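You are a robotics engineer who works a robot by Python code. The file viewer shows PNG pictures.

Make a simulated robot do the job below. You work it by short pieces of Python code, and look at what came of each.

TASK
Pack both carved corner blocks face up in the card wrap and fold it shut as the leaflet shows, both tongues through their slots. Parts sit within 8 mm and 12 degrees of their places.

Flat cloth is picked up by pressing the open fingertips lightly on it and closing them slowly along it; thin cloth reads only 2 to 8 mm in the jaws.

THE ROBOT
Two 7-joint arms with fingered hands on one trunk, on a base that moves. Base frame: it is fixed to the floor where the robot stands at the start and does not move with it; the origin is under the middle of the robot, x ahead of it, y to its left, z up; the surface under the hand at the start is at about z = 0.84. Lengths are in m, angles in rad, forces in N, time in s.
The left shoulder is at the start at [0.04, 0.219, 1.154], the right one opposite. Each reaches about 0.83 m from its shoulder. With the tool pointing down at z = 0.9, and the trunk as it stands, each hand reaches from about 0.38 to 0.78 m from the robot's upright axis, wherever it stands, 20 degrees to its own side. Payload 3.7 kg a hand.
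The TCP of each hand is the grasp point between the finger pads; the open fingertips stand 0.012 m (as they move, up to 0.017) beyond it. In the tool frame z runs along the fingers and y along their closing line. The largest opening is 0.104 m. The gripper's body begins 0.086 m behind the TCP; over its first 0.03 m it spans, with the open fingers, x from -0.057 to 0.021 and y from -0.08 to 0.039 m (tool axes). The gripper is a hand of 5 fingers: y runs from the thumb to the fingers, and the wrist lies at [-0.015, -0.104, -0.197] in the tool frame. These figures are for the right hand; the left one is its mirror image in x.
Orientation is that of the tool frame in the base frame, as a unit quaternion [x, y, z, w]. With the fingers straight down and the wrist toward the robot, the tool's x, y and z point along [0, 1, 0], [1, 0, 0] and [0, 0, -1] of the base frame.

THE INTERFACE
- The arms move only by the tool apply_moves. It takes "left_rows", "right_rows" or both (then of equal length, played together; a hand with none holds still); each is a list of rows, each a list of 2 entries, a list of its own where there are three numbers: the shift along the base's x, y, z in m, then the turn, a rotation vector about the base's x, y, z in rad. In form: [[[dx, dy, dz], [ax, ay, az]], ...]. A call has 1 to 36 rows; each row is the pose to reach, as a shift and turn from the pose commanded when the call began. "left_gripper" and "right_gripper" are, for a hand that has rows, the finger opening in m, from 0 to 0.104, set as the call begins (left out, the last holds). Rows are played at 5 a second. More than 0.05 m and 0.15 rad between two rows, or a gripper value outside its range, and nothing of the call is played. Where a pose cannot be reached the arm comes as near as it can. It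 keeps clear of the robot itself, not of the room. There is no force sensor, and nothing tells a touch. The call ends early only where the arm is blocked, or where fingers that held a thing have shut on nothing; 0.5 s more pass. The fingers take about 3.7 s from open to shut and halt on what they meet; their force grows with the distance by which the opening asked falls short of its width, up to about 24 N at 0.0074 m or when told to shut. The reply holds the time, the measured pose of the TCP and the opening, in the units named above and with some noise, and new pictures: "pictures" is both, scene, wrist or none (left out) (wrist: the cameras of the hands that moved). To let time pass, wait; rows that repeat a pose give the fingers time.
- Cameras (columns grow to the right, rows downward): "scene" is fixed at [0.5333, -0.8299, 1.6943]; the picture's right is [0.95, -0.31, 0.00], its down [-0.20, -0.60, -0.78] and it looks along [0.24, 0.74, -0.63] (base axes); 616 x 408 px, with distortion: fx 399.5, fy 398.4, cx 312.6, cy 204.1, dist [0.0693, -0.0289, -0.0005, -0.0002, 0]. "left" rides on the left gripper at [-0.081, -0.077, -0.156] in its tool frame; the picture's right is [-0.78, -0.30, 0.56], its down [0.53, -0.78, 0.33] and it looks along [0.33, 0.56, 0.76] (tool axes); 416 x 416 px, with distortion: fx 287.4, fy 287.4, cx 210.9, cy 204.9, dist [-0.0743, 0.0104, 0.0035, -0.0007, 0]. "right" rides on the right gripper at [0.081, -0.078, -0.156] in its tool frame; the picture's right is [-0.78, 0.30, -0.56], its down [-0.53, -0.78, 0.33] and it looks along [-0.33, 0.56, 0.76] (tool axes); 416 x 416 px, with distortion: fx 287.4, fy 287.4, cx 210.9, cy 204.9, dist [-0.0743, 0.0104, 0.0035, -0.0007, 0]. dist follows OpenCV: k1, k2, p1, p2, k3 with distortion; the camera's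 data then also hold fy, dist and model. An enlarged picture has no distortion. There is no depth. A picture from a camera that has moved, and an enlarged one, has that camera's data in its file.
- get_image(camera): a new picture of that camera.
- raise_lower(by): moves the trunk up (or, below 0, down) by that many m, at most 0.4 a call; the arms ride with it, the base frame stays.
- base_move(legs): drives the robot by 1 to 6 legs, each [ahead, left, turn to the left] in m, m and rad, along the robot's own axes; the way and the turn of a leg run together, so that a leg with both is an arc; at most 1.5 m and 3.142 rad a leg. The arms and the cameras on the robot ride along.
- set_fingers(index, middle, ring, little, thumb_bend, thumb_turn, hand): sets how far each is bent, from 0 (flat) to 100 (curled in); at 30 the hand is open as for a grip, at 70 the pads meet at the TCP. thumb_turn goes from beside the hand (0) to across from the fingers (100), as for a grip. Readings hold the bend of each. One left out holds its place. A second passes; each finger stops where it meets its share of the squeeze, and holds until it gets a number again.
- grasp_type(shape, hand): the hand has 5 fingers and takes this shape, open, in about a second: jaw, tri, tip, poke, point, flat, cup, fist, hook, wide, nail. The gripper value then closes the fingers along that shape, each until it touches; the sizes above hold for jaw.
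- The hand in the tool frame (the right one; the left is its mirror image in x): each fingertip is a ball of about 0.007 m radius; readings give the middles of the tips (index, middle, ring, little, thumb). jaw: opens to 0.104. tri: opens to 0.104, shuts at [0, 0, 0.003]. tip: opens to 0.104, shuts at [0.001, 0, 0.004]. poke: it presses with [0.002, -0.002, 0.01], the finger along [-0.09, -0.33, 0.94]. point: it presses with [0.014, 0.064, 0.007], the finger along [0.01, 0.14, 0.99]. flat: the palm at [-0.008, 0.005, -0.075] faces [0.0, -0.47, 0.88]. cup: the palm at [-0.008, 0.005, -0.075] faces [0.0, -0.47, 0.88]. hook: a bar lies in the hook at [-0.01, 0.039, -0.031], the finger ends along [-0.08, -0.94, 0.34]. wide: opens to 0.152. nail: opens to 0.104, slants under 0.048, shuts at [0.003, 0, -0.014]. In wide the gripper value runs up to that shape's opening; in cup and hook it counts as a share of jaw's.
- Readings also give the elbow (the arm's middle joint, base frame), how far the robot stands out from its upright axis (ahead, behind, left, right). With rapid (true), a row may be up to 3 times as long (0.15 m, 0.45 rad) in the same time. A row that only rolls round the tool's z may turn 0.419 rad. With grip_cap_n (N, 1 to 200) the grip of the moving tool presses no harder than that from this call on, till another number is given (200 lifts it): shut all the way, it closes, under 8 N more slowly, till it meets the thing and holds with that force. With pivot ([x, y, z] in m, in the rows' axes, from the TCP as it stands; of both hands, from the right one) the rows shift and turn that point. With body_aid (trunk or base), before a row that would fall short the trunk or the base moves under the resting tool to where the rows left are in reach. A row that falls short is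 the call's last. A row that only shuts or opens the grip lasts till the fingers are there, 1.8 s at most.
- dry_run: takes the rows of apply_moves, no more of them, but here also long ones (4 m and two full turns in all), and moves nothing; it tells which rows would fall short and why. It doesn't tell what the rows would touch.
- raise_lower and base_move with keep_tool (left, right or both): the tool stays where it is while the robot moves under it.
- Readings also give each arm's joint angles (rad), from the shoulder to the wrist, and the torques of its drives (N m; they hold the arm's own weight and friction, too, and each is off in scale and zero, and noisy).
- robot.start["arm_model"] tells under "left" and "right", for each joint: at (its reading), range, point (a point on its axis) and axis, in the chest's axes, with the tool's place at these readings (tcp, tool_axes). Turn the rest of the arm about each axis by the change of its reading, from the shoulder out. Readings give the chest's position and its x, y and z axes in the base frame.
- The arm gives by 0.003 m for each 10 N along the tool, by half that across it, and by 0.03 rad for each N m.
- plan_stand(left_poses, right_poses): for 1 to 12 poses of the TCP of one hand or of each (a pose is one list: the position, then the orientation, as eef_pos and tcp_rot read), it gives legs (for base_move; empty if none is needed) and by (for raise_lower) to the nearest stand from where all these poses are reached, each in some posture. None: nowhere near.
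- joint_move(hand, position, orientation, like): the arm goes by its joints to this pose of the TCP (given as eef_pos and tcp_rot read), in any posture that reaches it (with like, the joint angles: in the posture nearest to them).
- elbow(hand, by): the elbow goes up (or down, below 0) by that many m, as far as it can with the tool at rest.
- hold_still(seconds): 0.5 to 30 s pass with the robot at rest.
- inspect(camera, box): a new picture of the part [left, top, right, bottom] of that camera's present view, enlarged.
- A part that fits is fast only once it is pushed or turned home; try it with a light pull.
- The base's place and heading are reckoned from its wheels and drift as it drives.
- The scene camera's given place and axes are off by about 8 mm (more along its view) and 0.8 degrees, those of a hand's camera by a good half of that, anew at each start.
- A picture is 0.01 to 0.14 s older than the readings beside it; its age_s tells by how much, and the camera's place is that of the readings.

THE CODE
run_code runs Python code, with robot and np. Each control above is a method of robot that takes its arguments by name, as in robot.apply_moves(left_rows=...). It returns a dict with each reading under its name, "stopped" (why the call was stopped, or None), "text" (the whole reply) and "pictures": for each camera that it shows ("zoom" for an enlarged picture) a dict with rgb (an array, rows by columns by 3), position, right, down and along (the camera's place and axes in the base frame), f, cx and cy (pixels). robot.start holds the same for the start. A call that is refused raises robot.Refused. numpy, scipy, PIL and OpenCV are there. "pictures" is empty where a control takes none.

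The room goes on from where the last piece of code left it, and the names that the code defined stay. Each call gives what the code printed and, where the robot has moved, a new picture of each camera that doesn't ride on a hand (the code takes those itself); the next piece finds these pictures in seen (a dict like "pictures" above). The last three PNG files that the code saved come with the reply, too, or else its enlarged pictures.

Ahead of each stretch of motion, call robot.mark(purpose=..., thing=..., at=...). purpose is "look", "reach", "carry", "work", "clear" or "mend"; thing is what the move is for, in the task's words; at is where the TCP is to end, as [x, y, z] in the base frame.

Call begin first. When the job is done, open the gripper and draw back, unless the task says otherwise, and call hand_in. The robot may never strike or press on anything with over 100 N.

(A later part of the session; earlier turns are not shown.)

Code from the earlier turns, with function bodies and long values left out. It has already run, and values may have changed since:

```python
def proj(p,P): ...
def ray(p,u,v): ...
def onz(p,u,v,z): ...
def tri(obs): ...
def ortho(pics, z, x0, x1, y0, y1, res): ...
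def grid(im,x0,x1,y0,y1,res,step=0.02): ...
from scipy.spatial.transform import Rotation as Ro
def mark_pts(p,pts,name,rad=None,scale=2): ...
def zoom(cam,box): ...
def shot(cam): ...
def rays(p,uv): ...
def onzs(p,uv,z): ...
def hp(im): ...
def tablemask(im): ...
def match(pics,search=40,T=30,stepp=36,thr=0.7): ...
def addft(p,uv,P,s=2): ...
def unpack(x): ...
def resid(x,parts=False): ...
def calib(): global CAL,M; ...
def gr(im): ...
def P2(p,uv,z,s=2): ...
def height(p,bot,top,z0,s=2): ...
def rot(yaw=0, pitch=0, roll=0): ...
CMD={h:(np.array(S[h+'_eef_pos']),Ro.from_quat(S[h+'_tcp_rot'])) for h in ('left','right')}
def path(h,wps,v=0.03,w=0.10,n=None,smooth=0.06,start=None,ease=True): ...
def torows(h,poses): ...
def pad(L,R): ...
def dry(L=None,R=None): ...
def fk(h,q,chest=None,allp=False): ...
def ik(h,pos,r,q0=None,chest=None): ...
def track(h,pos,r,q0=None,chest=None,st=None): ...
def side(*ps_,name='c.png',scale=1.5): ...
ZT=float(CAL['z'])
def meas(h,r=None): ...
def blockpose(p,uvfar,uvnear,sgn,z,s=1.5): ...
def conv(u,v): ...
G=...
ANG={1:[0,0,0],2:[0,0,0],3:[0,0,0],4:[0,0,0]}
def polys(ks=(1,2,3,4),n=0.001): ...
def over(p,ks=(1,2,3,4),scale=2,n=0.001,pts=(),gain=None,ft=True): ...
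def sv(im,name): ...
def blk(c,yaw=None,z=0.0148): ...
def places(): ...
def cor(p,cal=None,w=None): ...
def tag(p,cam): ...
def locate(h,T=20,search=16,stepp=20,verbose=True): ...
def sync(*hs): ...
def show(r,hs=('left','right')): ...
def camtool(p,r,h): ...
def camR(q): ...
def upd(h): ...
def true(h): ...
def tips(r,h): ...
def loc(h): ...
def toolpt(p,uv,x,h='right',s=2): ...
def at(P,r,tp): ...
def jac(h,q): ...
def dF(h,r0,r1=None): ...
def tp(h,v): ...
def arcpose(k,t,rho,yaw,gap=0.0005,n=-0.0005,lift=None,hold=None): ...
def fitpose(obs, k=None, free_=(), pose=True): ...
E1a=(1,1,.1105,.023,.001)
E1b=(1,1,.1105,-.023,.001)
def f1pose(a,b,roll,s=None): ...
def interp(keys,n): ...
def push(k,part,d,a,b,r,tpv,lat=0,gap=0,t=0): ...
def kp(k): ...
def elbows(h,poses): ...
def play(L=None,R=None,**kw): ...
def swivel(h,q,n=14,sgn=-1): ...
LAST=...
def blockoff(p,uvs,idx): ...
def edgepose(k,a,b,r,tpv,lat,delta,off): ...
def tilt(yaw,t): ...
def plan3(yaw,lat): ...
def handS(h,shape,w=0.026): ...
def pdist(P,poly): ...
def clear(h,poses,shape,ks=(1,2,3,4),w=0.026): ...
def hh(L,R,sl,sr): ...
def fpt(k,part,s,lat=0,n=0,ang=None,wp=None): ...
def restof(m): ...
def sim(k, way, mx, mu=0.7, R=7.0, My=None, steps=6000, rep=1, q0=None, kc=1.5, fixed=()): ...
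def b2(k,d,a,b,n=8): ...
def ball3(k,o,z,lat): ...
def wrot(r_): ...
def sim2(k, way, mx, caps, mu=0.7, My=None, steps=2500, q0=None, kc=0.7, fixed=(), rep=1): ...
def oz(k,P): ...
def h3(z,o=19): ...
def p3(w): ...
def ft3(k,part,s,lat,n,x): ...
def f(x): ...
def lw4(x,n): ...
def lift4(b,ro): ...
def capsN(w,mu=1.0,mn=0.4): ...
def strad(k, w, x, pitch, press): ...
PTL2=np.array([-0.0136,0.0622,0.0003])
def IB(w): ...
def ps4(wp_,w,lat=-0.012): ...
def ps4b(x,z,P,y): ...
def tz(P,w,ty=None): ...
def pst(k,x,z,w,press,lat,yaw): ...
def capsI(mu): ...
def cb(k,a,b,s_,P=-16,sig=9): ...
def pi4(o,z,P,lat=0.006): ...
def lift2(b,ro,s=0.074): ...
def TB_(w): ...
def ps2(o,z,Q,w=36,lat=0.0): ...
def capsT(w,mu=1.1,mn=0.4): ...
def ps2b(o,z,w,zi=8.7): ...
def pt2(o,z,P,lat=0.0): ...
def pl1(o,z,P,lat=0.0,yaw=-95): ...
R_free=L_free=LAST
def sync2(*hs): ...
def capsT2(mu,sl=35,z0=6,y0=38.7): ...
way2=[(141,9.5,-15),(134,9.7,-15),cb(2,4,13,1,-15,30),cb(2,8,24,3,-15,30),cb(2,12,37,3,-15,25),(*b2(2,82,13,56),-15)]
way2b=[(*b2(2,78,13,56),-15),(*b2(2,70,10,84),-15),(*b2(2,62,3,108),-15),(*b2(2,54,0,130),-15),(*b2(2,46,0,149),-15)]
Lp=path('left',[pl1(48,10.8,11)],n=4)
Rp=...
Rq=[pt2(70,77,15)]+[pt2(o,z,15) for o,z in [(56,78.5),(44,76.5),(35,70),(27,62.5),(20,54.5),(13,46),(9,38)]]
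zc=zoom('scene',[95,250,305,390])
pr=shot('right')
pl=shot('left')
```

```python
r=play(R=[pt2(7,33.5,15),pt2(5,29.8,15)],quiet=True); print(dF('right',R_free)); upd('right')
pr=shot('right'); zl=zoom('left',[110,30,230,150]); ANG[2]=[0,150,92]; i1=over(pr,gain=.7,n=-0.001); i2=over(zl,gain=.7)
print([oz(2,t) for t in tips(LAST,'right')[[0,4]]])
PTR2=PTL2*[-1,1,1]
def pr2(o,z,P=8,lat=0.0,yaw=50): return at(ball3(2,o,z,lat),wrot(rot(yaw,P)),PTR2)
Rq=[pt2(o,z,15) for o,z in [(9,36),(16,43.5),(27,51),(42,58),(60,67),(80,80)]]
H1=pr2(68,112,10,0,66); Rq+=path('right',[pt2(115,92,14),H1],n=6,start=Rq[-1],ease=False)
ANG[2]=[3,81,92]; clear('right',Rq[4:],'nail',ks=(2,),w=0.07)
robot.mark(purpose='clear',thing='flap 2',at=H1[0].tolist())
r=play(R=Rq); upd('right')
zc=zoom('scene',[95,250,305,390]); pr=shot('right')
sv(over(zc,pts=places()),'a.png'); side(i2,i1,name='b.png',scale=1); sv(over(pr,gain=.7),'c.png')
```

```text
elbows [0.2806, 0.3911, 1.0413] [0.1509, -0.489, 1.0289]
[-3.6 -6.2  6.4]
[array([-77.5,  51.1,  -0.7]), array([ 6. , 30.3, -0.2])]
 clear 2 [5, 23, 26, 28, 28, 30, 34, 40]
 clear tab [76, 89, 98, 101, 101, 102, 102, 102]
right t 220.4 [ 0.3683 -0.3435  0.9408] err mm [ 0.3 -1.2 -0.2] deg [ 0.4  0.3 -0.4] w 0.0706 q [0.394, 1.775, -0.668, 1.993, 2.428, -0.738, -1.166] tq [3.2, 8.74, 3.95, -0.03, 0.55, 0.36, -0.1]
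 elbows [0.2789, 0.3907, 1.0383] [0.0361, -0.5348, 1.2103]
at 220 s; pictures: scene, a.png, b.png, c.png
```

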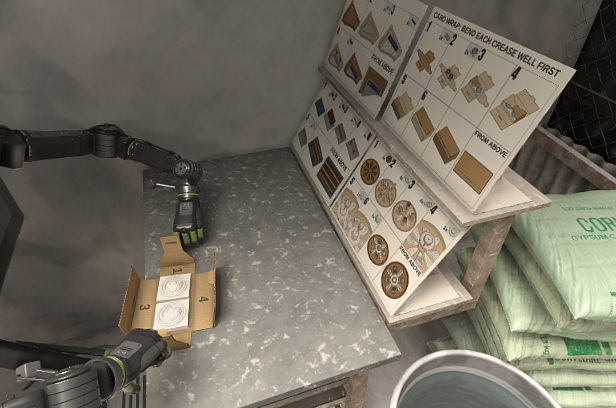

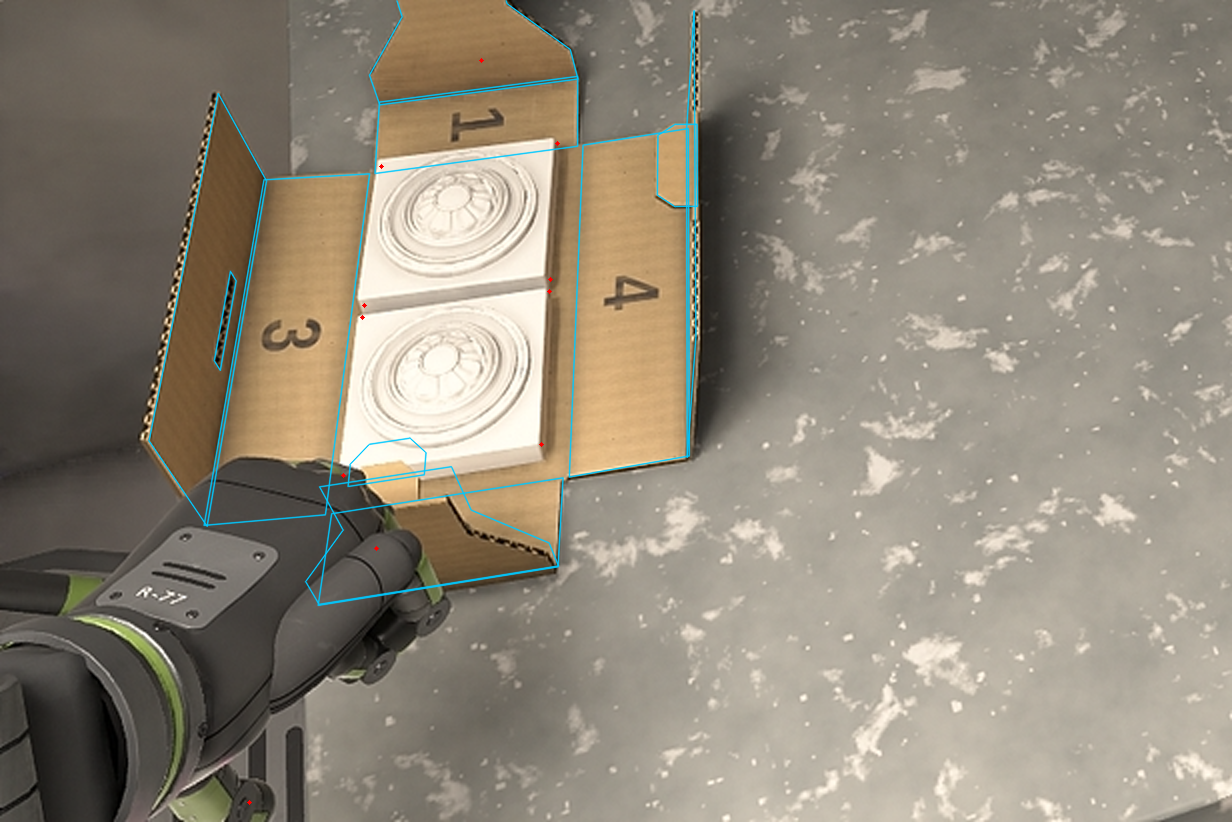

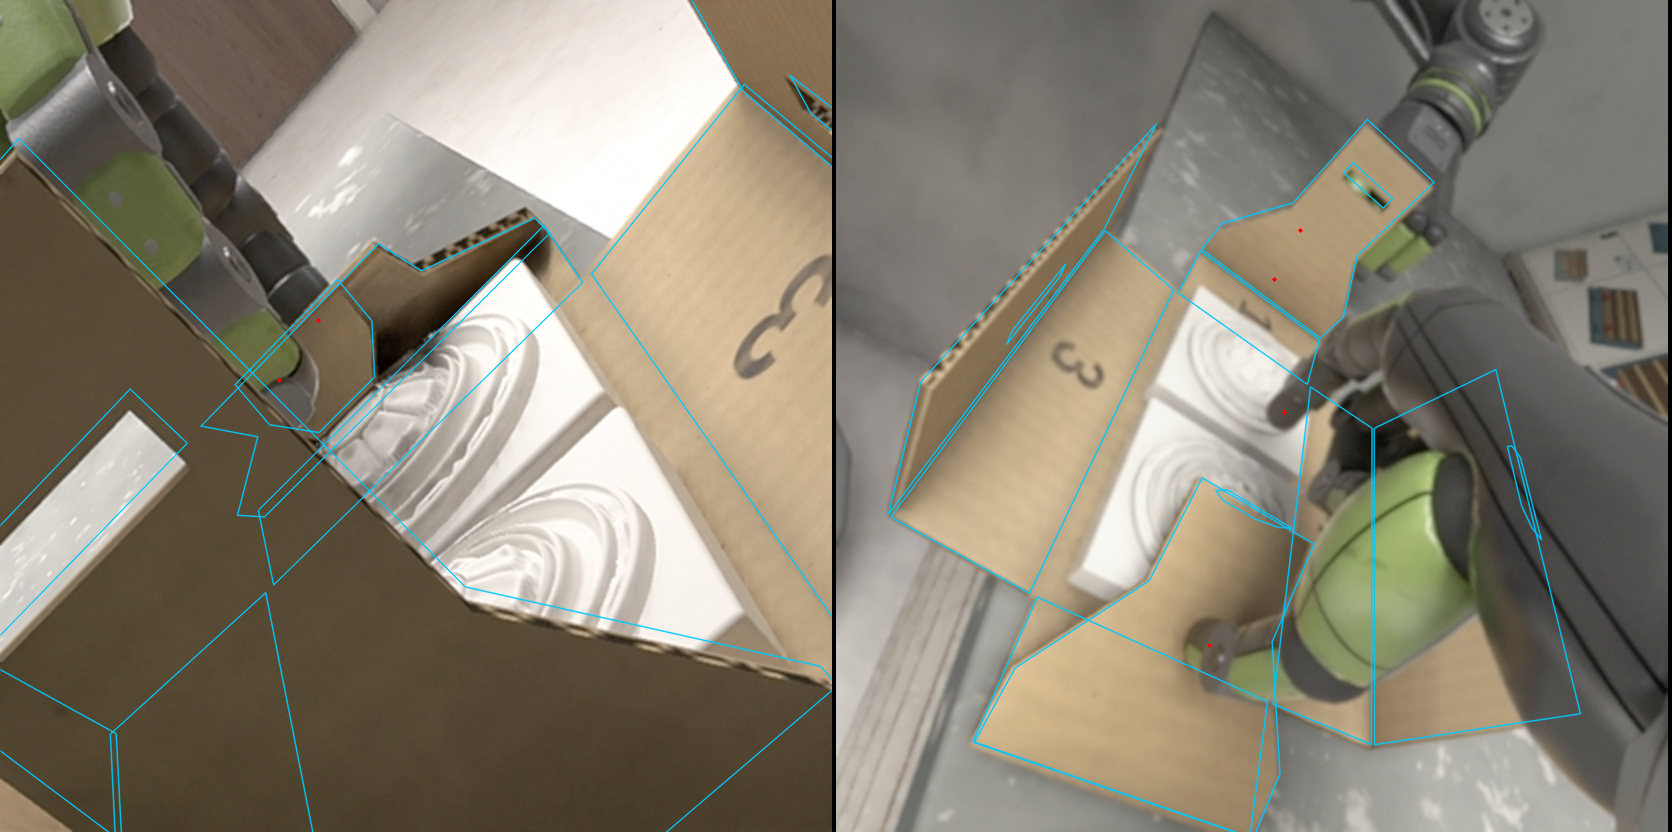

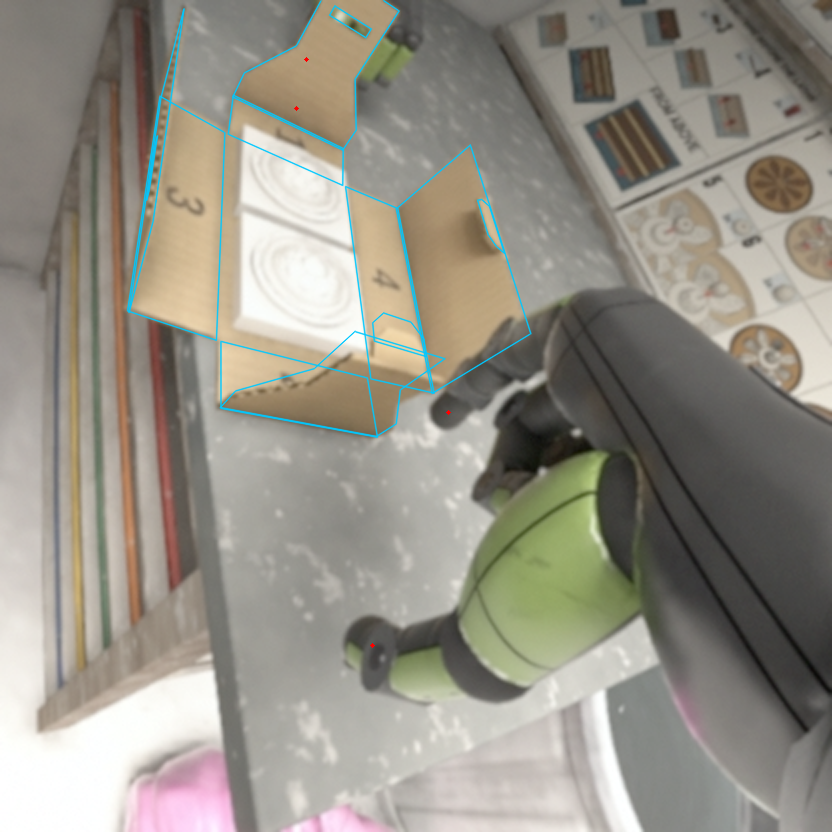

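```python
loc('right'); pr=shot('right'); zb=zoom('scene',[140,265,210,335]); ANG[2]=[2,75,92]
fitpose([(zc,(447,497),(2,1,0.0887,0.023,0)),(zc,(556,571),(2,1,0,0.045,-0.001)),(zc,(404,462),(2,2,0.016,0.0072,-0.001)),(pr,(353,355),(2,1,0.0887,-0.023,0)),(pr,(221,408),(2,1,0,-0.045,-0.001))],k=2,free_=(0,1,2),pose=False)
sv(over(zb,ks=(),pts=places(),gain=1.6),'a.png')
def cw(k,a,psi,R=8.7,pre=1.0):
    h=G[k]['h']*1e3; A,S=np.radians([a,psi]); return (h*np.cos(A)+(R-pre)*np.cos(S),h*np.sin(A)+(R-pre)*np.sin(S))
for name,ps_ in (('high',(45,42,35,25)),('mid',(35,28,18,8))):
    way=[(54,9.5,-12),(49.5,9.5,-12)]+[(*cw(2,a,p),t) for a,p,t in zip((20,40,60,81),ps_,(-14,-18,-24,-30))]
    for mu in (1.2,0.7):
        print(name,mu); sim3(2,way,[22,137,163],[((0,0),(3,30),7.7,mu)],kc=0.6,steps=1200)
```

```text
right locate n 248 mm [ 2.1 -2.7 -0.7] deg [-0.02 -0.19  0.08] med res 0.28
right t 220.4 [ 0.3662 -0.3423  0.9412] err mm [-1.8 -0.   0.1] deg [ 0.3  0.2 -0.4] w 0.0706 q [0.394, 1.775, -0.668, 1.993, 2.428, -0.738, -1.166] tq [3.2, 8.74, 3.95, -0.03, 0.55, 0.36, -0.1]
 tips [[0.389, -0.3059, 0.9457], [0.3444, -0.378, 0.9318]]
WP [ 0.4087 -0.1277 -7.4587] ang [ 3.5 73.3 92.5] res [ 0.9  0.2  0.7 -0.4  0.5 -0.4  0.8  0.3 -0.6 -0. ]
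high 1.2
(50,10,-12) ang [ 1. 85. 92.] H=0.9/0.9 V=-0.2/0.0  [c0 l1 ball s=9 N=0.8 f=0.3]
(45,20,-14) ang [15. 88. 92.] H=1.4/1.4 V=0.2/0.4  [c0 l1 ball s=7 N=1.4 f=-0.4]
(38,32,-18) ang [34. 83. 92.] H=1.4/1.7 V=0.4/0.8  [c0 l1 ball s=5 N=1.1 f=-0.9]
(27,41,-24) ang [52. 82. 92.] H=1.7/1.9 V=-0.2/0.6  [c0 l1 ball s=3 N=1.4 f=-0.7]
(14,44,-30) ang [70. 77. 92.] H=2.7/3.1 V=-3.3/0.0  [c0 l0 ball s=42 N=2.1 f=0.3] [c0 l1 ball s=0 N=2.2 f=-0.6]
  => ang [70. 77. 92.] max [ 70. 137. 163.]
high 0.7
(50,10,-12) ang [ 1. 85. 92.] H=0.9/0.9 V=-0.2/0.0  [c0 l1 ball s=9 N=0.8 f=0.3]
(45,20,-14) ang [15. 88. 92.] H=1.4/1.4 V=0.2/0.4  [c0 l1 ball s=7 N=1.4 f=-0.4]
(38,32,-18) ang [21. 96. 92.] H=1.3/1.6 V=0.2/0.6  [c0 l1 ball s=15 N=1.1 f=-0.7]
(27,41,-24) ang [ 19. 109.  92.] H=1.2/1.4 V=-0.1/0.2  [c0 l1 ball s=27 N=1.0 f=-0.7]
(14,44,-30) ang [ 19. 121.  92.] H=1.2/1.4 V=-0.3/0.0  [c0 l1 ball s=38 N=1.0 f=-0.7]
  => ang [ 19. 121.  92.] max [ 22 137 163]
mid 1.2
(50,10,-12) ang [ 1. 85. 92.] H=0.9/0.9 V=-0.2/0.0  [c0 l1 ball s=9 N=0.8 f=0.3]
(45,19,-14) ang [14. 87. 92.] H=1.3/1.3 V=0.2/0.4  [c0 l1 ball s=7 N=1.2 f=-0.3]
(39,30,-18) ang [32. 83. 92.] H=1.4/1.6 V=0.4/0.8  [c0 l1 ball s=5 N=1.1 f=-0.8]
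(28,38,-24) ang [50. 82. 92.] H=2.2/2.4 V=-0.8/0.5  [c0 l1 ball s=2 N=2.1 f=-0.4]
(14,42,-30) ang [69. 76. 92.] H=3.5/4.0 V=-4.9/0.0  [c0 l0 ball s=42 N=3.0 f=0.3] [c0 l1 ball s=0 N=3.0 f=-0.2]
  => ang [69. 76. 92.] max [ 69. 137. 163.]
mid 0.7
(50,10,-12) ang [ 1. 85. 92.] H=0.9/0.9 V=-0.2/0.0  [c0 l1 ball s=9 N=0.8 f=0.3]
(45,19,-14) ang [14. 87. 92.] H=1.3/1.3 V=0.2/0.4  [c0 l1 ball s=7 N=1.2 f=-0.3]
(39,30,-18) ang [21. 95. 92.] H=1.4/1.5 V=0.2/0.6  [c0 l1 ball s=13 N=1.2 f=-0.7]
(28,38,-24) ang [ 20. 109.  92.] H=1.4/1.6 V=-0.1/0.2  [c0 l1 ball s=24 N=1.1 f=-0.7]
(14,42,-30) ang [ 19. 123.  92.] H=1.3/1.5 V=-0.4/0.0  [c0 l1 ball s=36 N=1.1 f=-0.7]
  => ang [ 19. 123.  92.] max [ 22 137 163]
at 220 s; pictures: a.png
```

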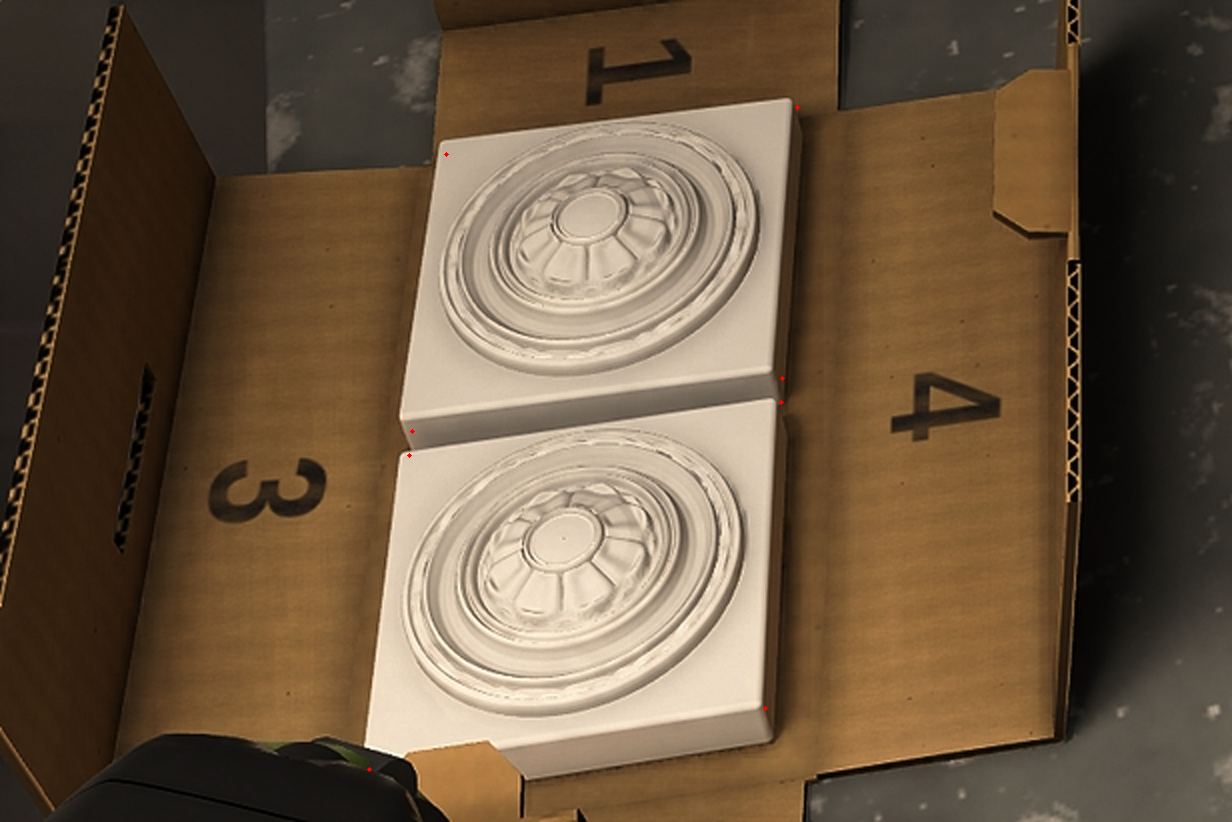

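```python
def cw(k,a,psi,R=8.7,dx=2.3,dz=0.3):
    h=G[k]['h']*1e3; A,S=np.radians([a,psi]); return (h*np.cos(A)+R*np.cos(S)-dx,h*np.sin(A)+R*np.sin(S)-dz)
way=[(54,9,-12),(49,9,-12)]+[(*cw(2,a,p,R,dz=dz),t) for a,p,R,t,dz in zip((18,35,58,81),(40,44,46,46),(10,9.2,8.7,8.7),(-13,-15,-19,-23),(0,0,0.2,0.5))]
print(np.round(way,1))
for mu in (1.5,1.1,0.85): sim3(2,way,[22,135,163],[((0,0),(3,30),7.7,mu)],kc=0.6,steps=1200,q0=[3.5,73.3,92])
# left point finger, back of the finger toward wall 1 (pitch 11)
def capsD(mu,mn=0.4): return [((0,0),(4,30),7,mu),((-8.2,-6),(-7.3,1),0.5,mn)]
def cn(k,a,s): A=np.radians(a); return (s*np.cos(A)+1.5*np.sin(A)+9.2-1.5,s*np.sin(A)-1.5*np.cos(A)+4.3)
for wy in ([(48,13.5,-11),(47,11,-11),(43,14,-11),(38,21,-11),(30,28,-11),(*cn(1,80,29),-11),(*cn(1,108,29),-11)],):
    print(np.round(wy,1))
    for mu in (1.3,0.8): sim3(1,wy,[36,144],capsD(mu),kc=1.2,steps=1200)
```

```text
[[ 54.    9.  -12. ]
 [ 49.    9.  -12. ]
 [ 45.   19.3 -13. ]
 [ 38.5  30.3 -15. ]
 [ 25.8  41.4 -19. ]
 [ 10.3  46.9 -23. ]]
(49,9,-12) ang [ 1. 85. 92.] H=1.1/1.1 V=-0.3/0.0  [c0 l1 ball s=9 N=1.1 f=0.3]
(45,19,-13) ang [15. 86. 92.] H=1.4/1.4 V=0.2/0.4  [c0 l1 ball s=7 N=1.3 f=-0.3]
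(38,30,-15) ang [32. 83. 92.] H=1.5/1.7 V=0.3/0.7  [c0 l1 ball s=5 N=1.3 f=-0.7]
(26,41,-19) ang [55. 79. 92.] H=1.7/2.2 V=-0.2/0.6  [c0 l1 ball s=2 N=1.4 f=-0.8]
(10,47,-23) ang [77. 75. 92.] H=1.8/2.6 V=-1.5/0.0  [c0 l0 ball s=42 N=1.1 f=0.5] [c0 l1 ball s=0 N=1.1 f=-1.1]
  => ang [77. 75. 92.] max [ 77. 135. 163.]
(49,9,-12) ang [ 1. 85. 92.] H=1.1/1.1 V=-0.3/0.0  [c0 l1 ball s=9 N=1.1 f=0.3]
(45,19,-13) ang [15. 86. 92.] H=1.4/1.4 V=0.2/0.4  [c0 l1 ball s=7 N=1.3 f=-0.3]
(38,30,-15) ang [32. 83. 92.] H=1.5/1.7 V=0.3/0.7  [c0 l1 ball s=5 N=1.3 f=-0.7]
(26,41,-19) ang [53. 81. 92.] H=1.7/2.2 V=-0.3/0.5  [c0 l1 ball s=3 N=1.5 f=-0.7]
(10,47,-23) ang [76. 76. 92.] H=1.9/2.7 V=-1.8/0.0  [c0 l0 ball s=42 N=1.3 f=0.2] [c0 l1 ball s=0 N=1.3 f=-0.9]
  => ang [76. 76. 92.] max [ 76. 135. 163.]
(49,9,-12) ang [ 1. 85. 92.] H=1.1/1.1 V=-0.3/0.0  [c0 l1 ball s=9 N=1.1 f=0.3]
(45,19,-13) ang [15. 86. 92.] H=1.4/1.4 V=0.2/0.4  [c0 l1 ball s=7 N=1.3 f=-0.3]
(38,30,-15) ang [31. 85. 92.] H=1.6/1.7 V=0.2/0.7  [c0 l1 ball s=6 N=1.3 f=-0.7]
(26,41,-19) ang [53. 82. 92.] H=1.7/2.1 V=-0.5/0.5  [c0 l1 ball s=4 N=1.6 f=-0.6]
(10,47,-23) ang [75. 77. 92.] H=2.0/2.7 V=-2.0/0.0  [c0 l0 ball s=42 N=1.1 f=0.2] [c0 l1 ball s=1 N=1.6 f=-0.7]
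  => ang [75. 77. 92.] max [ 75. 135. 163.]
[[ 48.   13.5 -11. ]
 [ 47.   11.  -11. ]
 [ 43.   14.  -11. ]
 [ 38.   21.  -11. ]
 [ 30.   28.  -11. ]
 [ 14.2  32.6 -11. ]
 [  0.2  32.3 -11. ]]
(47,11,-11) ang [ 8. 83.] H=1.4/1.4 V=-0.4/0.0  [c1 l1 ball s=2 N=1.5 f=0.3]
(43,14,-11) ang [13. 92.] H=4.6/4.6 V=-1.2/0.0  [c1 l1 ball s=2 N=4.7 f=0.0]
(38,21,-11) ang [25. 99.] H=6.1/6.2 V=-2.5/0.0  [c1 l1 ball s=2 N=6.5 f=-0.2]
(30,28,-11) ang [ 21. 124.] H=1.8/7.2 V=-1.1/0.0  [c1 l1 ball s=17 N=1.9 f=-0.4]
(14,33,-11) ang [ 22. 134.] H=1.0/1.8 V=-0.9/0.0  [c1 l1 ball s=33 N=1.3 f=-0.4]
(0,32,-11) ang [ 25. 140.] H=1.0/1.1 V=-1.0/0.0  [c0 l1 ball s=36 N=0.8 f=-0.7] [c1 l1 ball s=44 N=0.4 f=-0.4]
  => ang [ 25. 140.] max [ 36 144]
(47,11,-11) ang [ 8. 83.] H=1.4/1.4 V=-0.4/0.0  [c1 l1 ball s=2 N=1.5 f=0.3]
(43,14,-11) ang [13. 92.] H=4.6/4.6 V=-1.2/0.0  [c1 l1 ball s=2 N=4.7 f=0.0]
(38,21,-11) ang [25. 99.] H=6.1/6.2 V=-2.5/0.0  [c1 l1 ball s=2 N=6.5 f=-0.2]
(30,28,-11) ang [ 21. 124.] H=1.8/7.2 V=-1.1/0.0  [c1 l1 ball s=17 N=1.9 f=-0.4]
(14,33,-11) ang [ 22. 134.] H=1.0/1.8 V=-0.9/0.0  [c1 l1 ball s=33 N=1.3 f=-0.4]
(0,32,-11) ang [ 25. 140.] H=0.9/1.0 V=-0.9/0.0  [c0 l1 ball s=37 N=0.6 f=-0.7] [c1 l1 ball s=45 N=0.6 f=-0.4]
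  => ang [ 25. 140.] max [ 36 144]
at 220 s; pictures: none, as the robot has not moved
```

```python
locate('left',stepp=10); upd('left'); print(LAST['left_fingertips'][0],oz(1,tips(LAST,'left')[0]))
def cd(k,a,P,below=3.0,pre=1.5):
    h=G[k]['h']*1e3; A=np.radians(a); S=np.radians(P); nt=np.array([-8.2*np.cos(S)-6*np.sin(S),8.2*np.sin(S)-6*np.cos(S)])
    sl=min(np.radians(P+8),np.pi/2-A); tip=np.array([h*np.cos(A),h*np.sin(A)])+1.5*np.array([np.cos(sl),-np.sin(sl)])-below*np.array([np.sin(sl),np.cos(sl)])
    return (*(tip-nt-[pre,0]),-P)
wy1=[(50,7.2,-15),(46.5,7.2,-15),cd(1,22,16,3.5),cd(1,40,18,4),cd(1,62,20,4.5),cd(1,85,20,6),cd(1,108,20,7)]
print(np.round(wy1,1))
for mu in (1.3,): sim3(1,wy1,[36,144],capsD(mu),kc=1.2,steps=1200)
T70=np.array([-0.0003,-0.043,0.0016])
def pT(o,z,lat,yaw,P,lean): return at(ball3(2,o,z,lat/1e3),wrot(Ro.from_euler('x',lean,degrees=True)*rot(yaw,P)),T70)
K2=[(53,9.3,-12,12,0,16),(49,9.3,-12,12,0,16),(45,19.3,-12,12,2,16),(38.5,30.3,-12,20,6,14),(25.8,41.4,-12,42,14,9),(10.3,46.9,-12,76,21,0)]
for kk,an in zip(K2,([3.5,73],[2,85],[15,86],[32,83],[54,80],[77,75])):
    ANG[2]=an+[92]; P=pT(*kk); C=handS('right','nail',0.07); C=np.r_[C[:48],[[0.0003,0.042,0.003,0.007],[0.004,0.05,-0.02,0.0085],[0.008,0.05,-0.04,0.009],[0.01,0.032,-0.07,0.011],[0.008,-0.035,-0.1,0.016],[0.008,-0.045,-0.06,0.014]],C[-3:]]
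    X=P[0]+P[1].apply(C[:,:3]); d={k:np.min([pdist(X,pl_)-C[:,3] for pl_ in polys((k,),0)],0) for k in (2,3,4)}
    q,e,er=track('right',*P); print(an,{k:(int(v.min()*1e3),int(v.argmin())) for k,v in d.items()},'idx',oz(2,X[48]),'tab',int(((X[:,2]-C[:,3]).min()-ZT)*1e3),q,e)
ANG[2]=[3.5,73.3,92.5]
```

```text
left locate n 130 mm [ 0.2  0.6 -0.6] deg [-0.11  0.11 -0.09] med res 0.11
[-0.0137, 0.0625, 0.0007] [47.5 11.5  0.1]
[[ 50.    7.2 -15. ]
 [ 46.5   7.2 -15. ]
 [ 43.2  13.9 -16. ]
 [ 36.9  23.3 -18. ]
 [ 25.3  31.7 -20. ]
 [ 12.5  34.6 -20. ]
 [  0.1  32.8 -20. ]]
(46,7,-15) ang [11. 80.] H=0.3/0.4 V=0.0/0.0  [c1 l0 end s=4 N=0.3 f=0.4]
(43,14,-16) ang [22. 80.] H=1.6/1.8 V=0.0/0.1  [c1 l0 end s=4 N=1.5 f=0.4]
(37,23,-18) ang [39. 80.] H=2.0/2.5 V=0.1/0.2  [c1 l0 end s=4 N=1.8 f=0.4]
(25,32,-20) ang [62. 80.] H=1.5/2.4 V=0.2/0.6  [c1 l0 ball s=33 N=0.5 f=0.3] [c1 l0 end s=5 N=1.0 f=0.4]
(13,35,-20) ang [85. 80.] H=1.6/2.5 V=-0.3/0.2  [c1 l0 ball s=32 N=1.6 f=0.3]
(0,33,-20) ang [108.  80.] H=1.5/1.9 V=-0.6/0.0  [c1 l0 ball s=31 N=1.6 f=0.1]
  => ang [108.  80.] max [108. 144.]
[3.5, 73] {2: (-9, 53), 3: (85, 53), 4: (30, 48)} idx [35.1 13.  71. ] tab 6 [ 0.17  1.23 -0.45  2.17  0.87 -0.85  0.83] 0.0
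[2, 85] {2: (0, 53), 3: (83, 53), 4: (26, 48)} idx [31.1 13.  71. ] tab 6 [ 0.19  1.22 -0.46  2.17  0.86 -0.86  0.84] 0.0
[15, 86] {2: (13, 31), 3: (83, 53), 4: (30, 48)} idx [27.9 25.8 71. ] tab 19 [ 0.15  1.21 -0.41  2.21  0.82 -0.87  0.87] 0.0
[32, 83] {2: (16, 30), 3: (78, 53), 4: (29, 49)} idx [11.7 44.7 67.4] tab 38 [ 0.13  1.24 -0.39  2.24  0.81 -0.79  0.77] 0.0
[54, 80] {2: (17, 49), 3: (71, 53), 4: (50, 48)} idx [-26.4  69.1  49.1] tab 63 [ 0.21  1.34 -0.51  2.23  1.08 -0.49  0.29] 0.0
[77, 75] {2: (-2, 48), 3: (73, 53), 4: (68, 43)} idx [-67.3  76.1   6.7] tab 70 [ 0.49  1.23 -0.69  2.04  1.92 -0.74 -0.85] 0.0
at 220 s; pictures: 801_zoom.png, 802_zoom.png, 803_zoom.png
```

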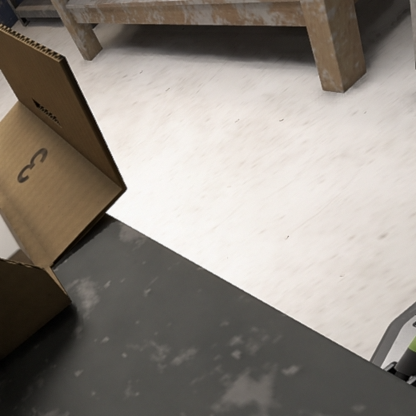

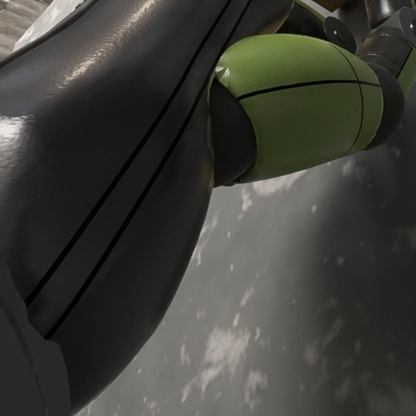

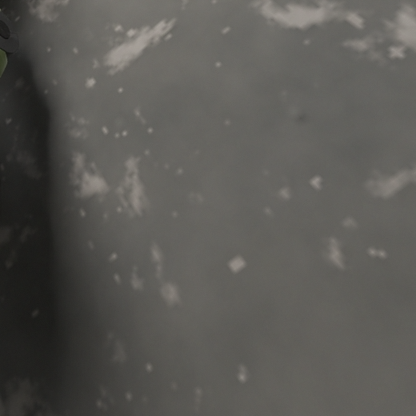

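```python
C=handS('right','nail',0.07); C70=np.r_[C[:48],[[0.0003,0.042,0.003,0.007],[0.004,0.05,-0.02,0.0085],[0.008,0.05,-0.04,0.009],[0.01,0.032,-0.07,0.011],[0.008,-0.035,-0.1,0.016],[0.008,-0.045,-0.06,0.014],[0,-0.043,0.0016,0.0077]],C[-3:]]
def clr(poses,C,ks=(1,2,3,4)):
    for k in ks: print(' clr',k,[int(1e3*min((pdist(p+r_.apply(C[:,:3]),pl_)-C[:,3]).min() for pl_ in polys((k,),0))) for p,r_ in poses])
    print(' tab',[int(1e3*((p+r_.apply(C[:,:3]))[:,2]-C[:,3]-ZT).min()) for p,r_ in poses])
sync2('left','right')
Rp=path('right',[pT(110,52,-18,32,3,16),pT(66,16,-12,17,0,24),pT(55,10,-12,17,0,24)],n=11,smooth=0.04); clr(Rp,C70,(2,4))
Lp=path('left',[pl1(51,9.5,14),pl1(50,7.4,15)],n=3); clear('left',Lp,'point',ks=(1,))
robot.mark(purpose='reach',thing='folds of flaps 1 and 2',at=Rp[-1][0].tolist())
r=play(L=[CMD['left']]*8+Lp,R=Rp); loc('right'); locate('left',stepp=10); upd('left'); R_free=L_free=LAST
zc=zoom('scene',[95,240,305,380]); pr=shot('right'); pl=shot('left')
sv(over(zc,pts=places()),'a.png'); side(over(pl,gain=.6),over(pr,gain=.7),name='b.png',scale=1)
print([oz(2,t) for t in tips(LAST,'right')[[0,4]]],oz(1,tips(LAST,'left')[0]))
```

```text
clr 2 [25, 20, 13, 10, 13, 19, 25, 21, 16, 6, 1]
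 clr 4 [133, 126, 115, 104, 94, 84, 74, 62, 50, 35, 29]
 tab [84, 78, 71, 64, 57, 50, 42, 29, 16, 6, 3]
 clear 1 [4, 6, 5]
 clear tab [4, 2, 0]
left t 223.1 [0.4522 0.065  0.8309] err mm [-0.7 -0.4 -0.3] deg [0.1 0.3 0.2] w 0.0959 q [1.052, 0.639, -1.271, 1.435, 2.028, -1.112, -1.285] tq [13.46, 3.05, 5.18, 5.01, 0.72, 0.22, 0.18]
right t 223.1 [ 0.4202 -0.2621  0.8565] err mm [-0.1  0.6  0.2] deg [-0.1 -0.2  0.3] w 0.0706 q [0.009, 1.269, -0.307, 2.108, 1.122, -0.63, 0.586] tq [3.37, 8.17, 3.82, 2.89, -0.12, 1.34, -0.12]
 elbows [0.2751, 0.393, 1.0284] [0.0583, -0.5208, 1.0565]
right locate n 246 mm [-0.3 -0.3 -0.6] deg [-0.11 -0.08 -0.03] med res 0.09
right t 223.1 [ 0.4207 -0.2621  0.8566] err mm [0.4 0.7 0.4] deg [-0.1 -0.   0.4] w 0.0706 q [0.009, 1.269, -0.307, 2.108, 1.122, -0.63, 0.586] tq [3.37, 8.17, 3.82, 2.89, -0.12, 1.34, -0.12]
 tips [[0.4632, -0.2545, 0.8588], [0.3788, -0.268, 0.8497]]
left locate n 86 mm [ 0.2  0.8 -0.8] deg [-0.3  -0.15  0.08] med res 0.09
[array([30.1, 19.2, 70.5]), array([ 54.4,  10.1, -11.4])] [49.9  7.7 -0.5]
at 223 s; pictures: scene, a.png, b.png
```

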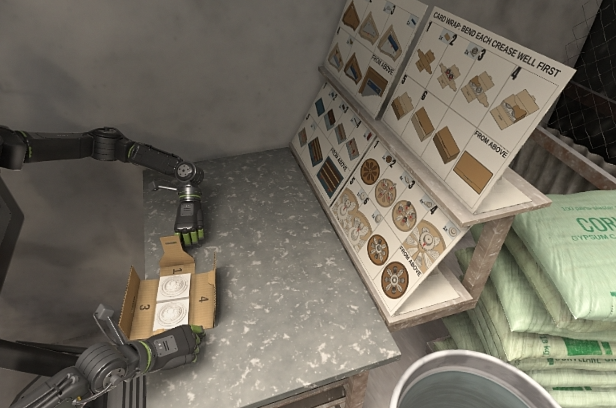

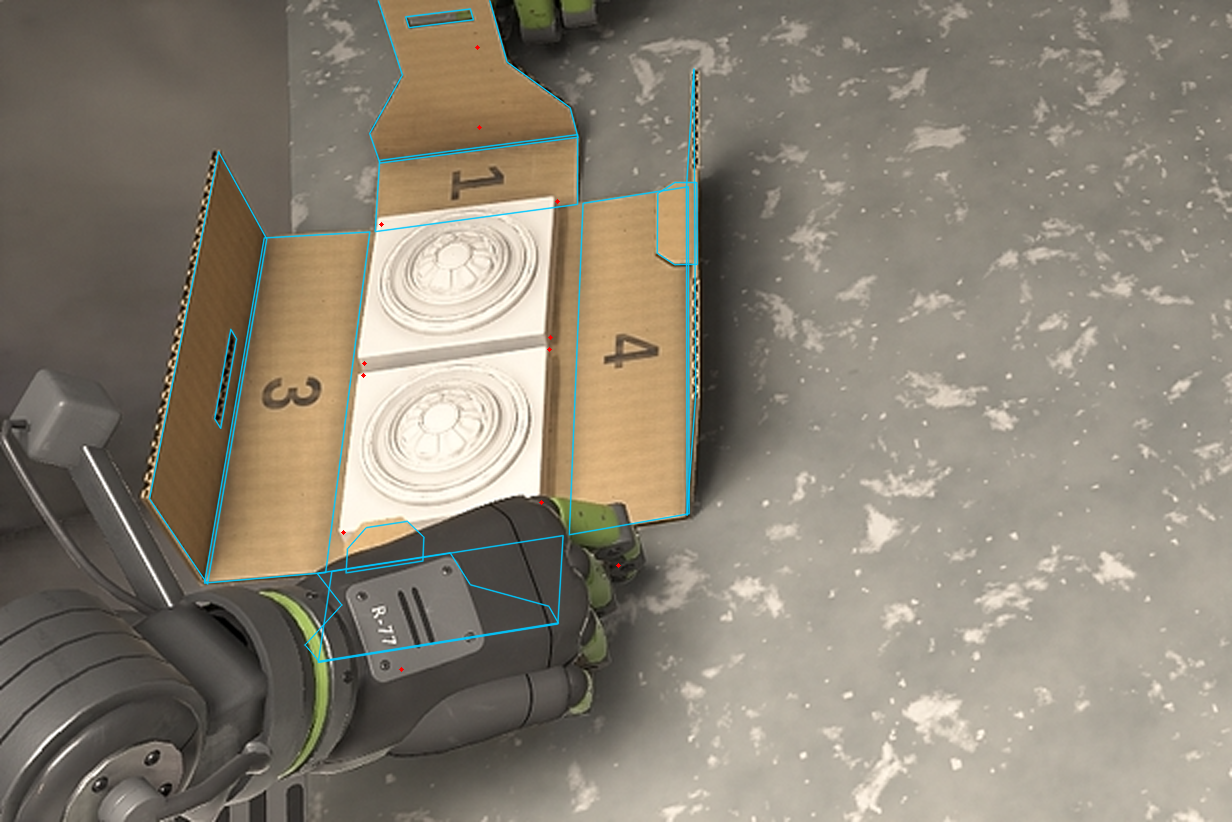

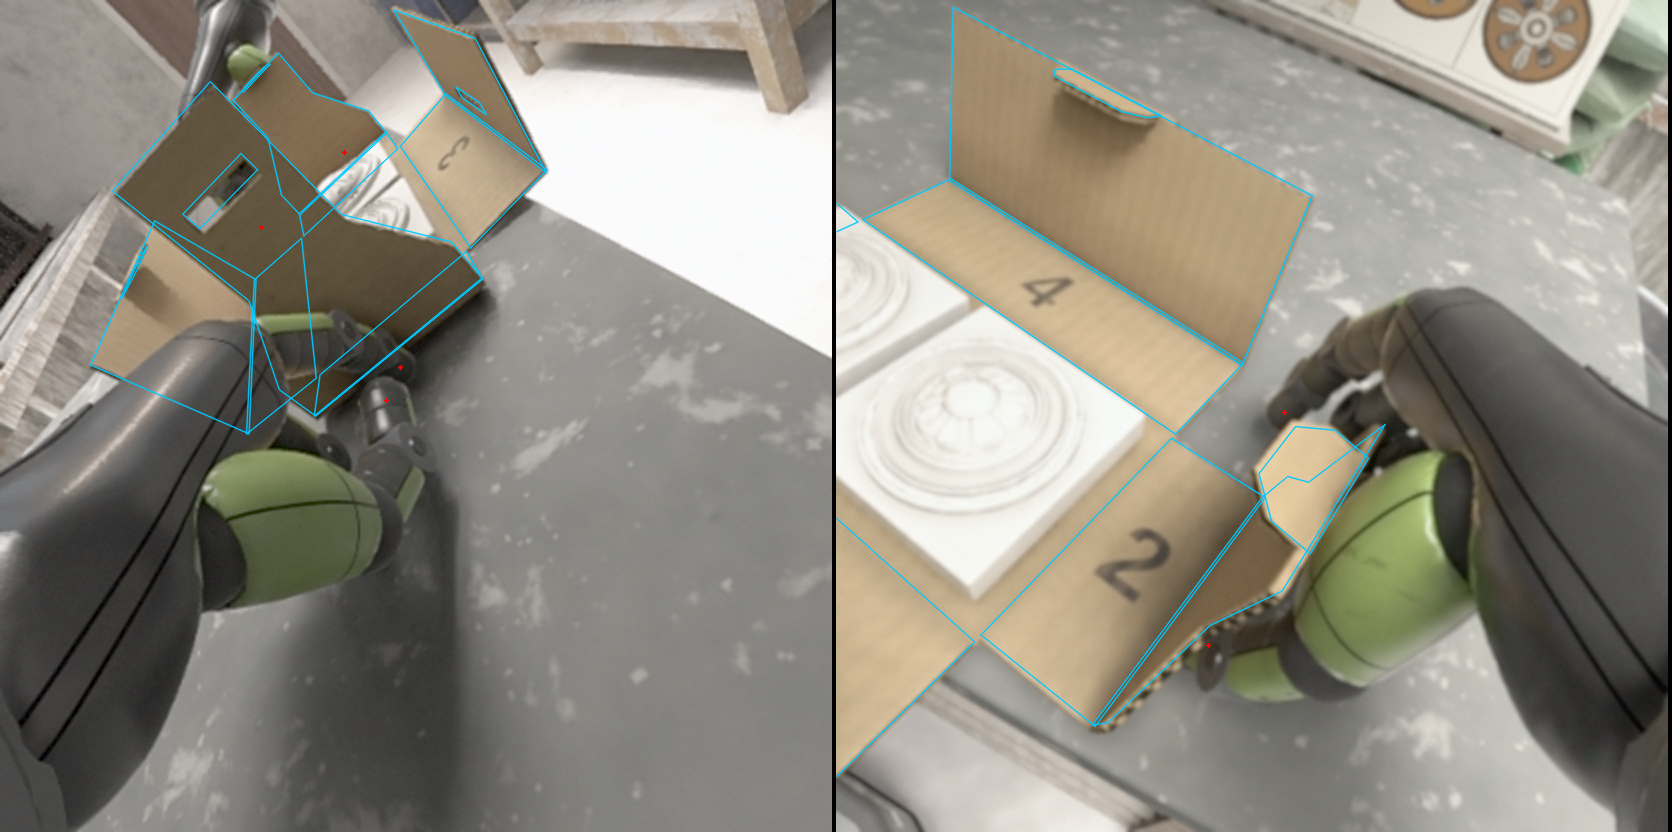

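```python
sync2('left','right')
Lp=[pl1(48.5,7.2,15),pl1(46.5,7.2,15)]+[pl1(w[0],w[1],-w[2]) for w in [cd(1,16,15.5,3.5),cd(1,24,16,3.7),cd(1,34,17,4),cd(1,45,18,4.2)]]
robot.mark(purpose='work',thing='flap 1',at=pl1(*cd(1,108,20,7)[:2],20)[0].tolist())
r=play(L=Lp,R=[pT(52,9.5,-12,17,0,24),pT(50,9.3,-12,17,0,24)]); print(dF('right',R_free),dF('left',L_free)); upd('left'); upd('right')
zc=zoom('scene',[95,240,305,380]); pr=shot('right'); pl=shot('left'); ANG[1]=[44,80,0]; ANG[2]=[2,84,92]
sv(over(zc,pts=places()),'a.png'); side(over(pl,gain=.6),over(pr,gain=.7),name='b.png',scale=1)
print([oz(2,t) for t in tips(LAST,'right')[[0,4]]],oz(1,tips(LAST,'left')[0]))
```

```text
left t 224.8 [0.4502 0.0496 0.8458] err mm [-0.5  0.4 -0.4] deg [-0.  -0.3 -0.2] w 0.0959 q [1.049, 0.621, -1.241, 1.44, 2.056, -1.115, -1.285] tq [12.9, 1.81, 5.56, 5.78, 1.47, 0.54, 0.15]
right t 224.8 [ 0.4197 -0.2583  0.8567] err mm [-1.2 -0.4  1.2] deg [-0.2  0.3  0.2] w 0.0706 q [0.017, 1.257, -0.309, 2.115, 1.101, -0.651, 0.609] tq [3.15, 6.69, 3.05, 3.69, -0.01, 1.17, -0.01]
 elbows [0.2781, 0.3881, 1.0255] [0.0631, -0.5196, 1.0503]
[-0.2 -2.3  2. ] [ 0.7  3.4 -1. ]
[array([26.8, 19.7, 69.7]), array([ 52.7,   9.9, -11.8])] [36.6 24.7  1.1]
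at 225 s; pictures: scene, a.png, b.png
```

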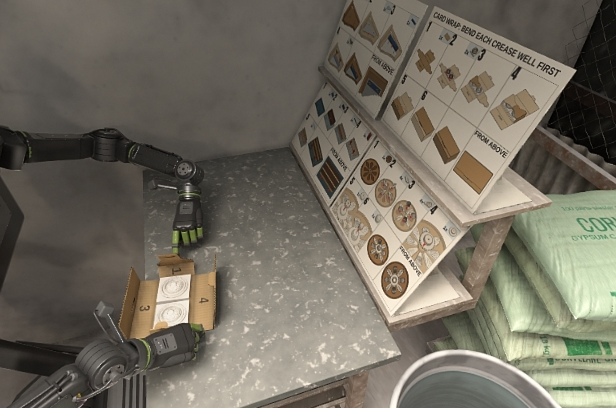

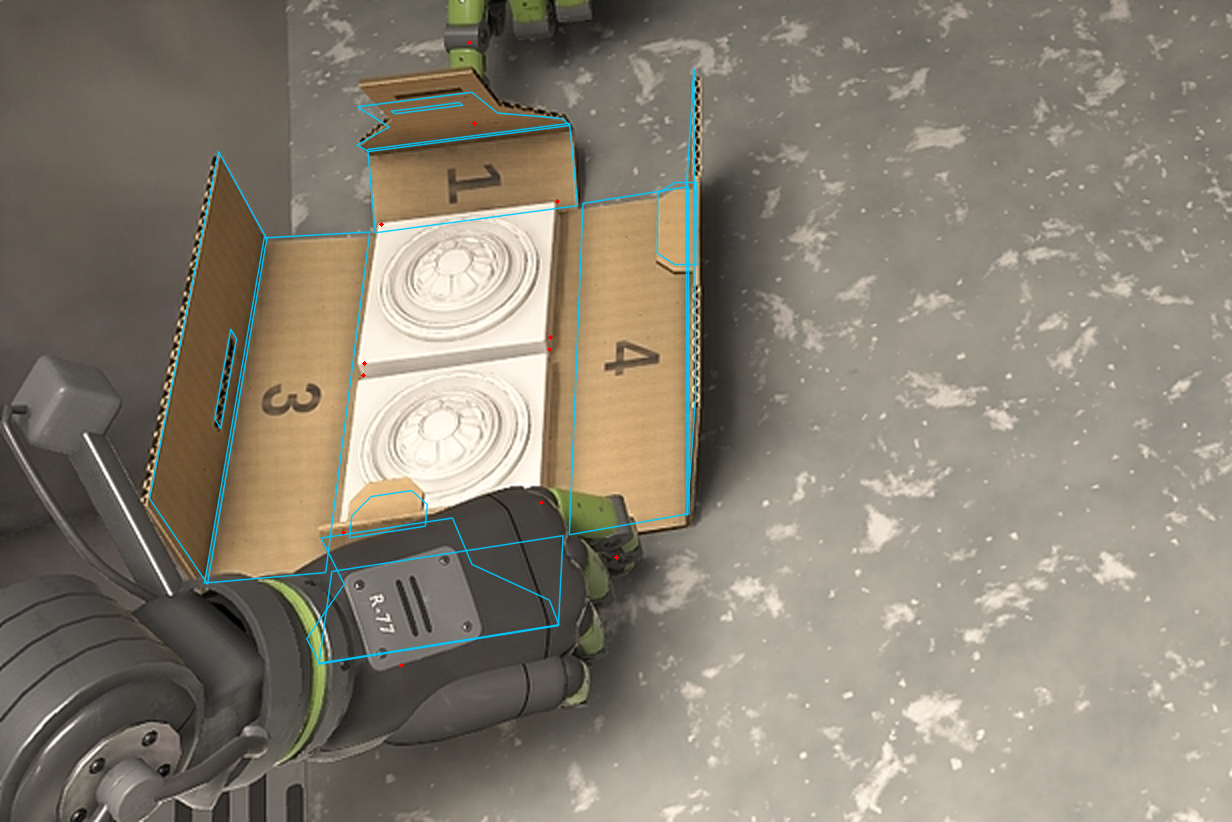

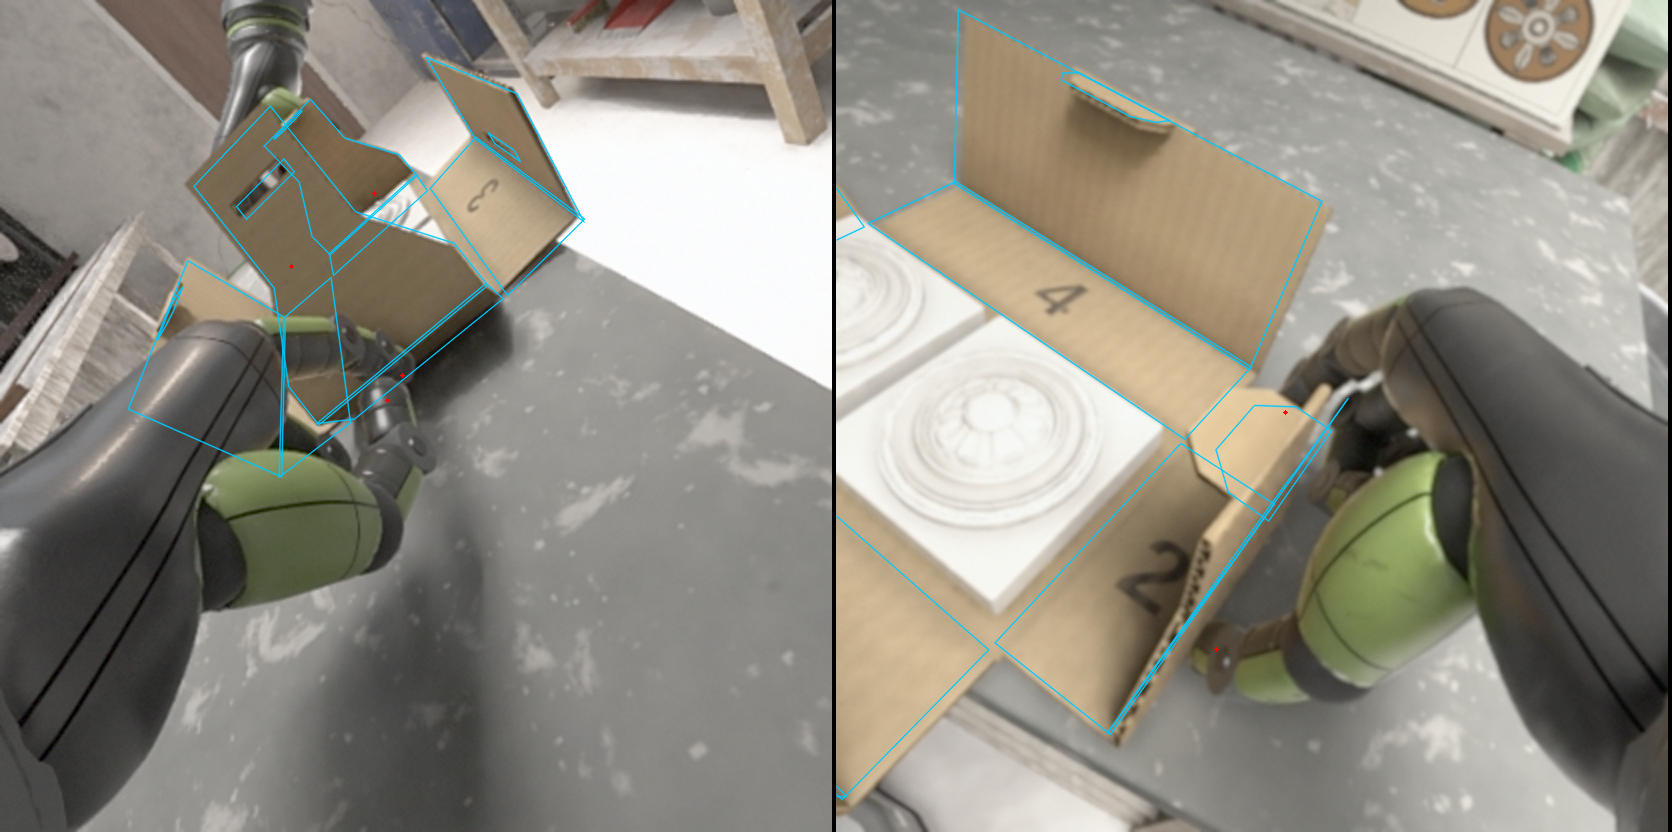

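```python
fitpose([(zc,(473,68),E1a),(zc,(360,81),E1b),(zc,(569,127),(1,1,0,0.045,0.001)),(zc,(368,154),(1,1,0,-0.045,0.001)),(zc,(689,523),(4,1,0,-0.0885,0)),(pr,(1262-836,374),(4,1,0,-0.0885,0.001))],k=1,free_=(0,1))
print(oz(1,tips(LAST,'left')[0]),cd(1,ANG[1][0],18,4.2,0))
Lp=[pl1(w[0],w[1]+0.7,-w[2]) for w in [cd(1,50,18.5,4.3,3),cd(1,60,19,4.5,3),cd(1,70,20,5,3),cd(1,80,20,5.5,3),cd(1,89,20,6,3),cd(1,97,20,6.5,3),cd(1,102,20,7,3)]]
r=play(L=Lp); print(dF('right',R_free),dF('left',L_free)); upd('left'); upd('right')
zc=zoom('scene',[95,240,305,380]); pr=shot('right'); pl=shot('left'); ANG[1]=[102,80,0]; ANG[2]=[0,91,92]
sv(over(zc,pts=places(),n=-0.001),'a.png'); side(over(pl,gain=.6,n=-0.001),over(pr,gain=.7,n=-0.001),name='b.png',scale=1)
print([oz(2,t) for t in tips(LAST,'right')[[0,4]]],oz(1,tips(LAST,'left')[0]))
```

```text
WP [ 0.409  -0.1313 -7.7049] ang [44.1 73.2  0. ] res [-0.5 -0.2 -1.   0.2  1.4  1.6  0.9  0.9  0.4 -0.1 -2.  -0.3]
[40.1 24.7 -0.2] (np.float64(36.44045451794947), np.float64(25.192994068624547), -18)
left t 227.1 [0.448  0.0107 0.8566] err mm [ 0.8 -1.5  3.8] deg [-0.5 -0.1 -0.5] w 0.0 q [1.061, 0.552, -1.255, 1.431, 2.073, -1.075, -1.257] tq [11.89, 3.15, 3.72, 4.4, 0.01, 0.25, 0.06]
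 elbows [0.2875, 0.3679, 1.0247] [0.0617, -0.5181, 1.0489]
[1.1 0.3 1.7] [-0.8  0.9  4.7]
[array([22.5, 20. , 70.4]), array([ 49.1,   9.7, -11.3])] [-0.7 41.2 -3.3]
at 227 s; pictures: scene, a.png, b.png
```

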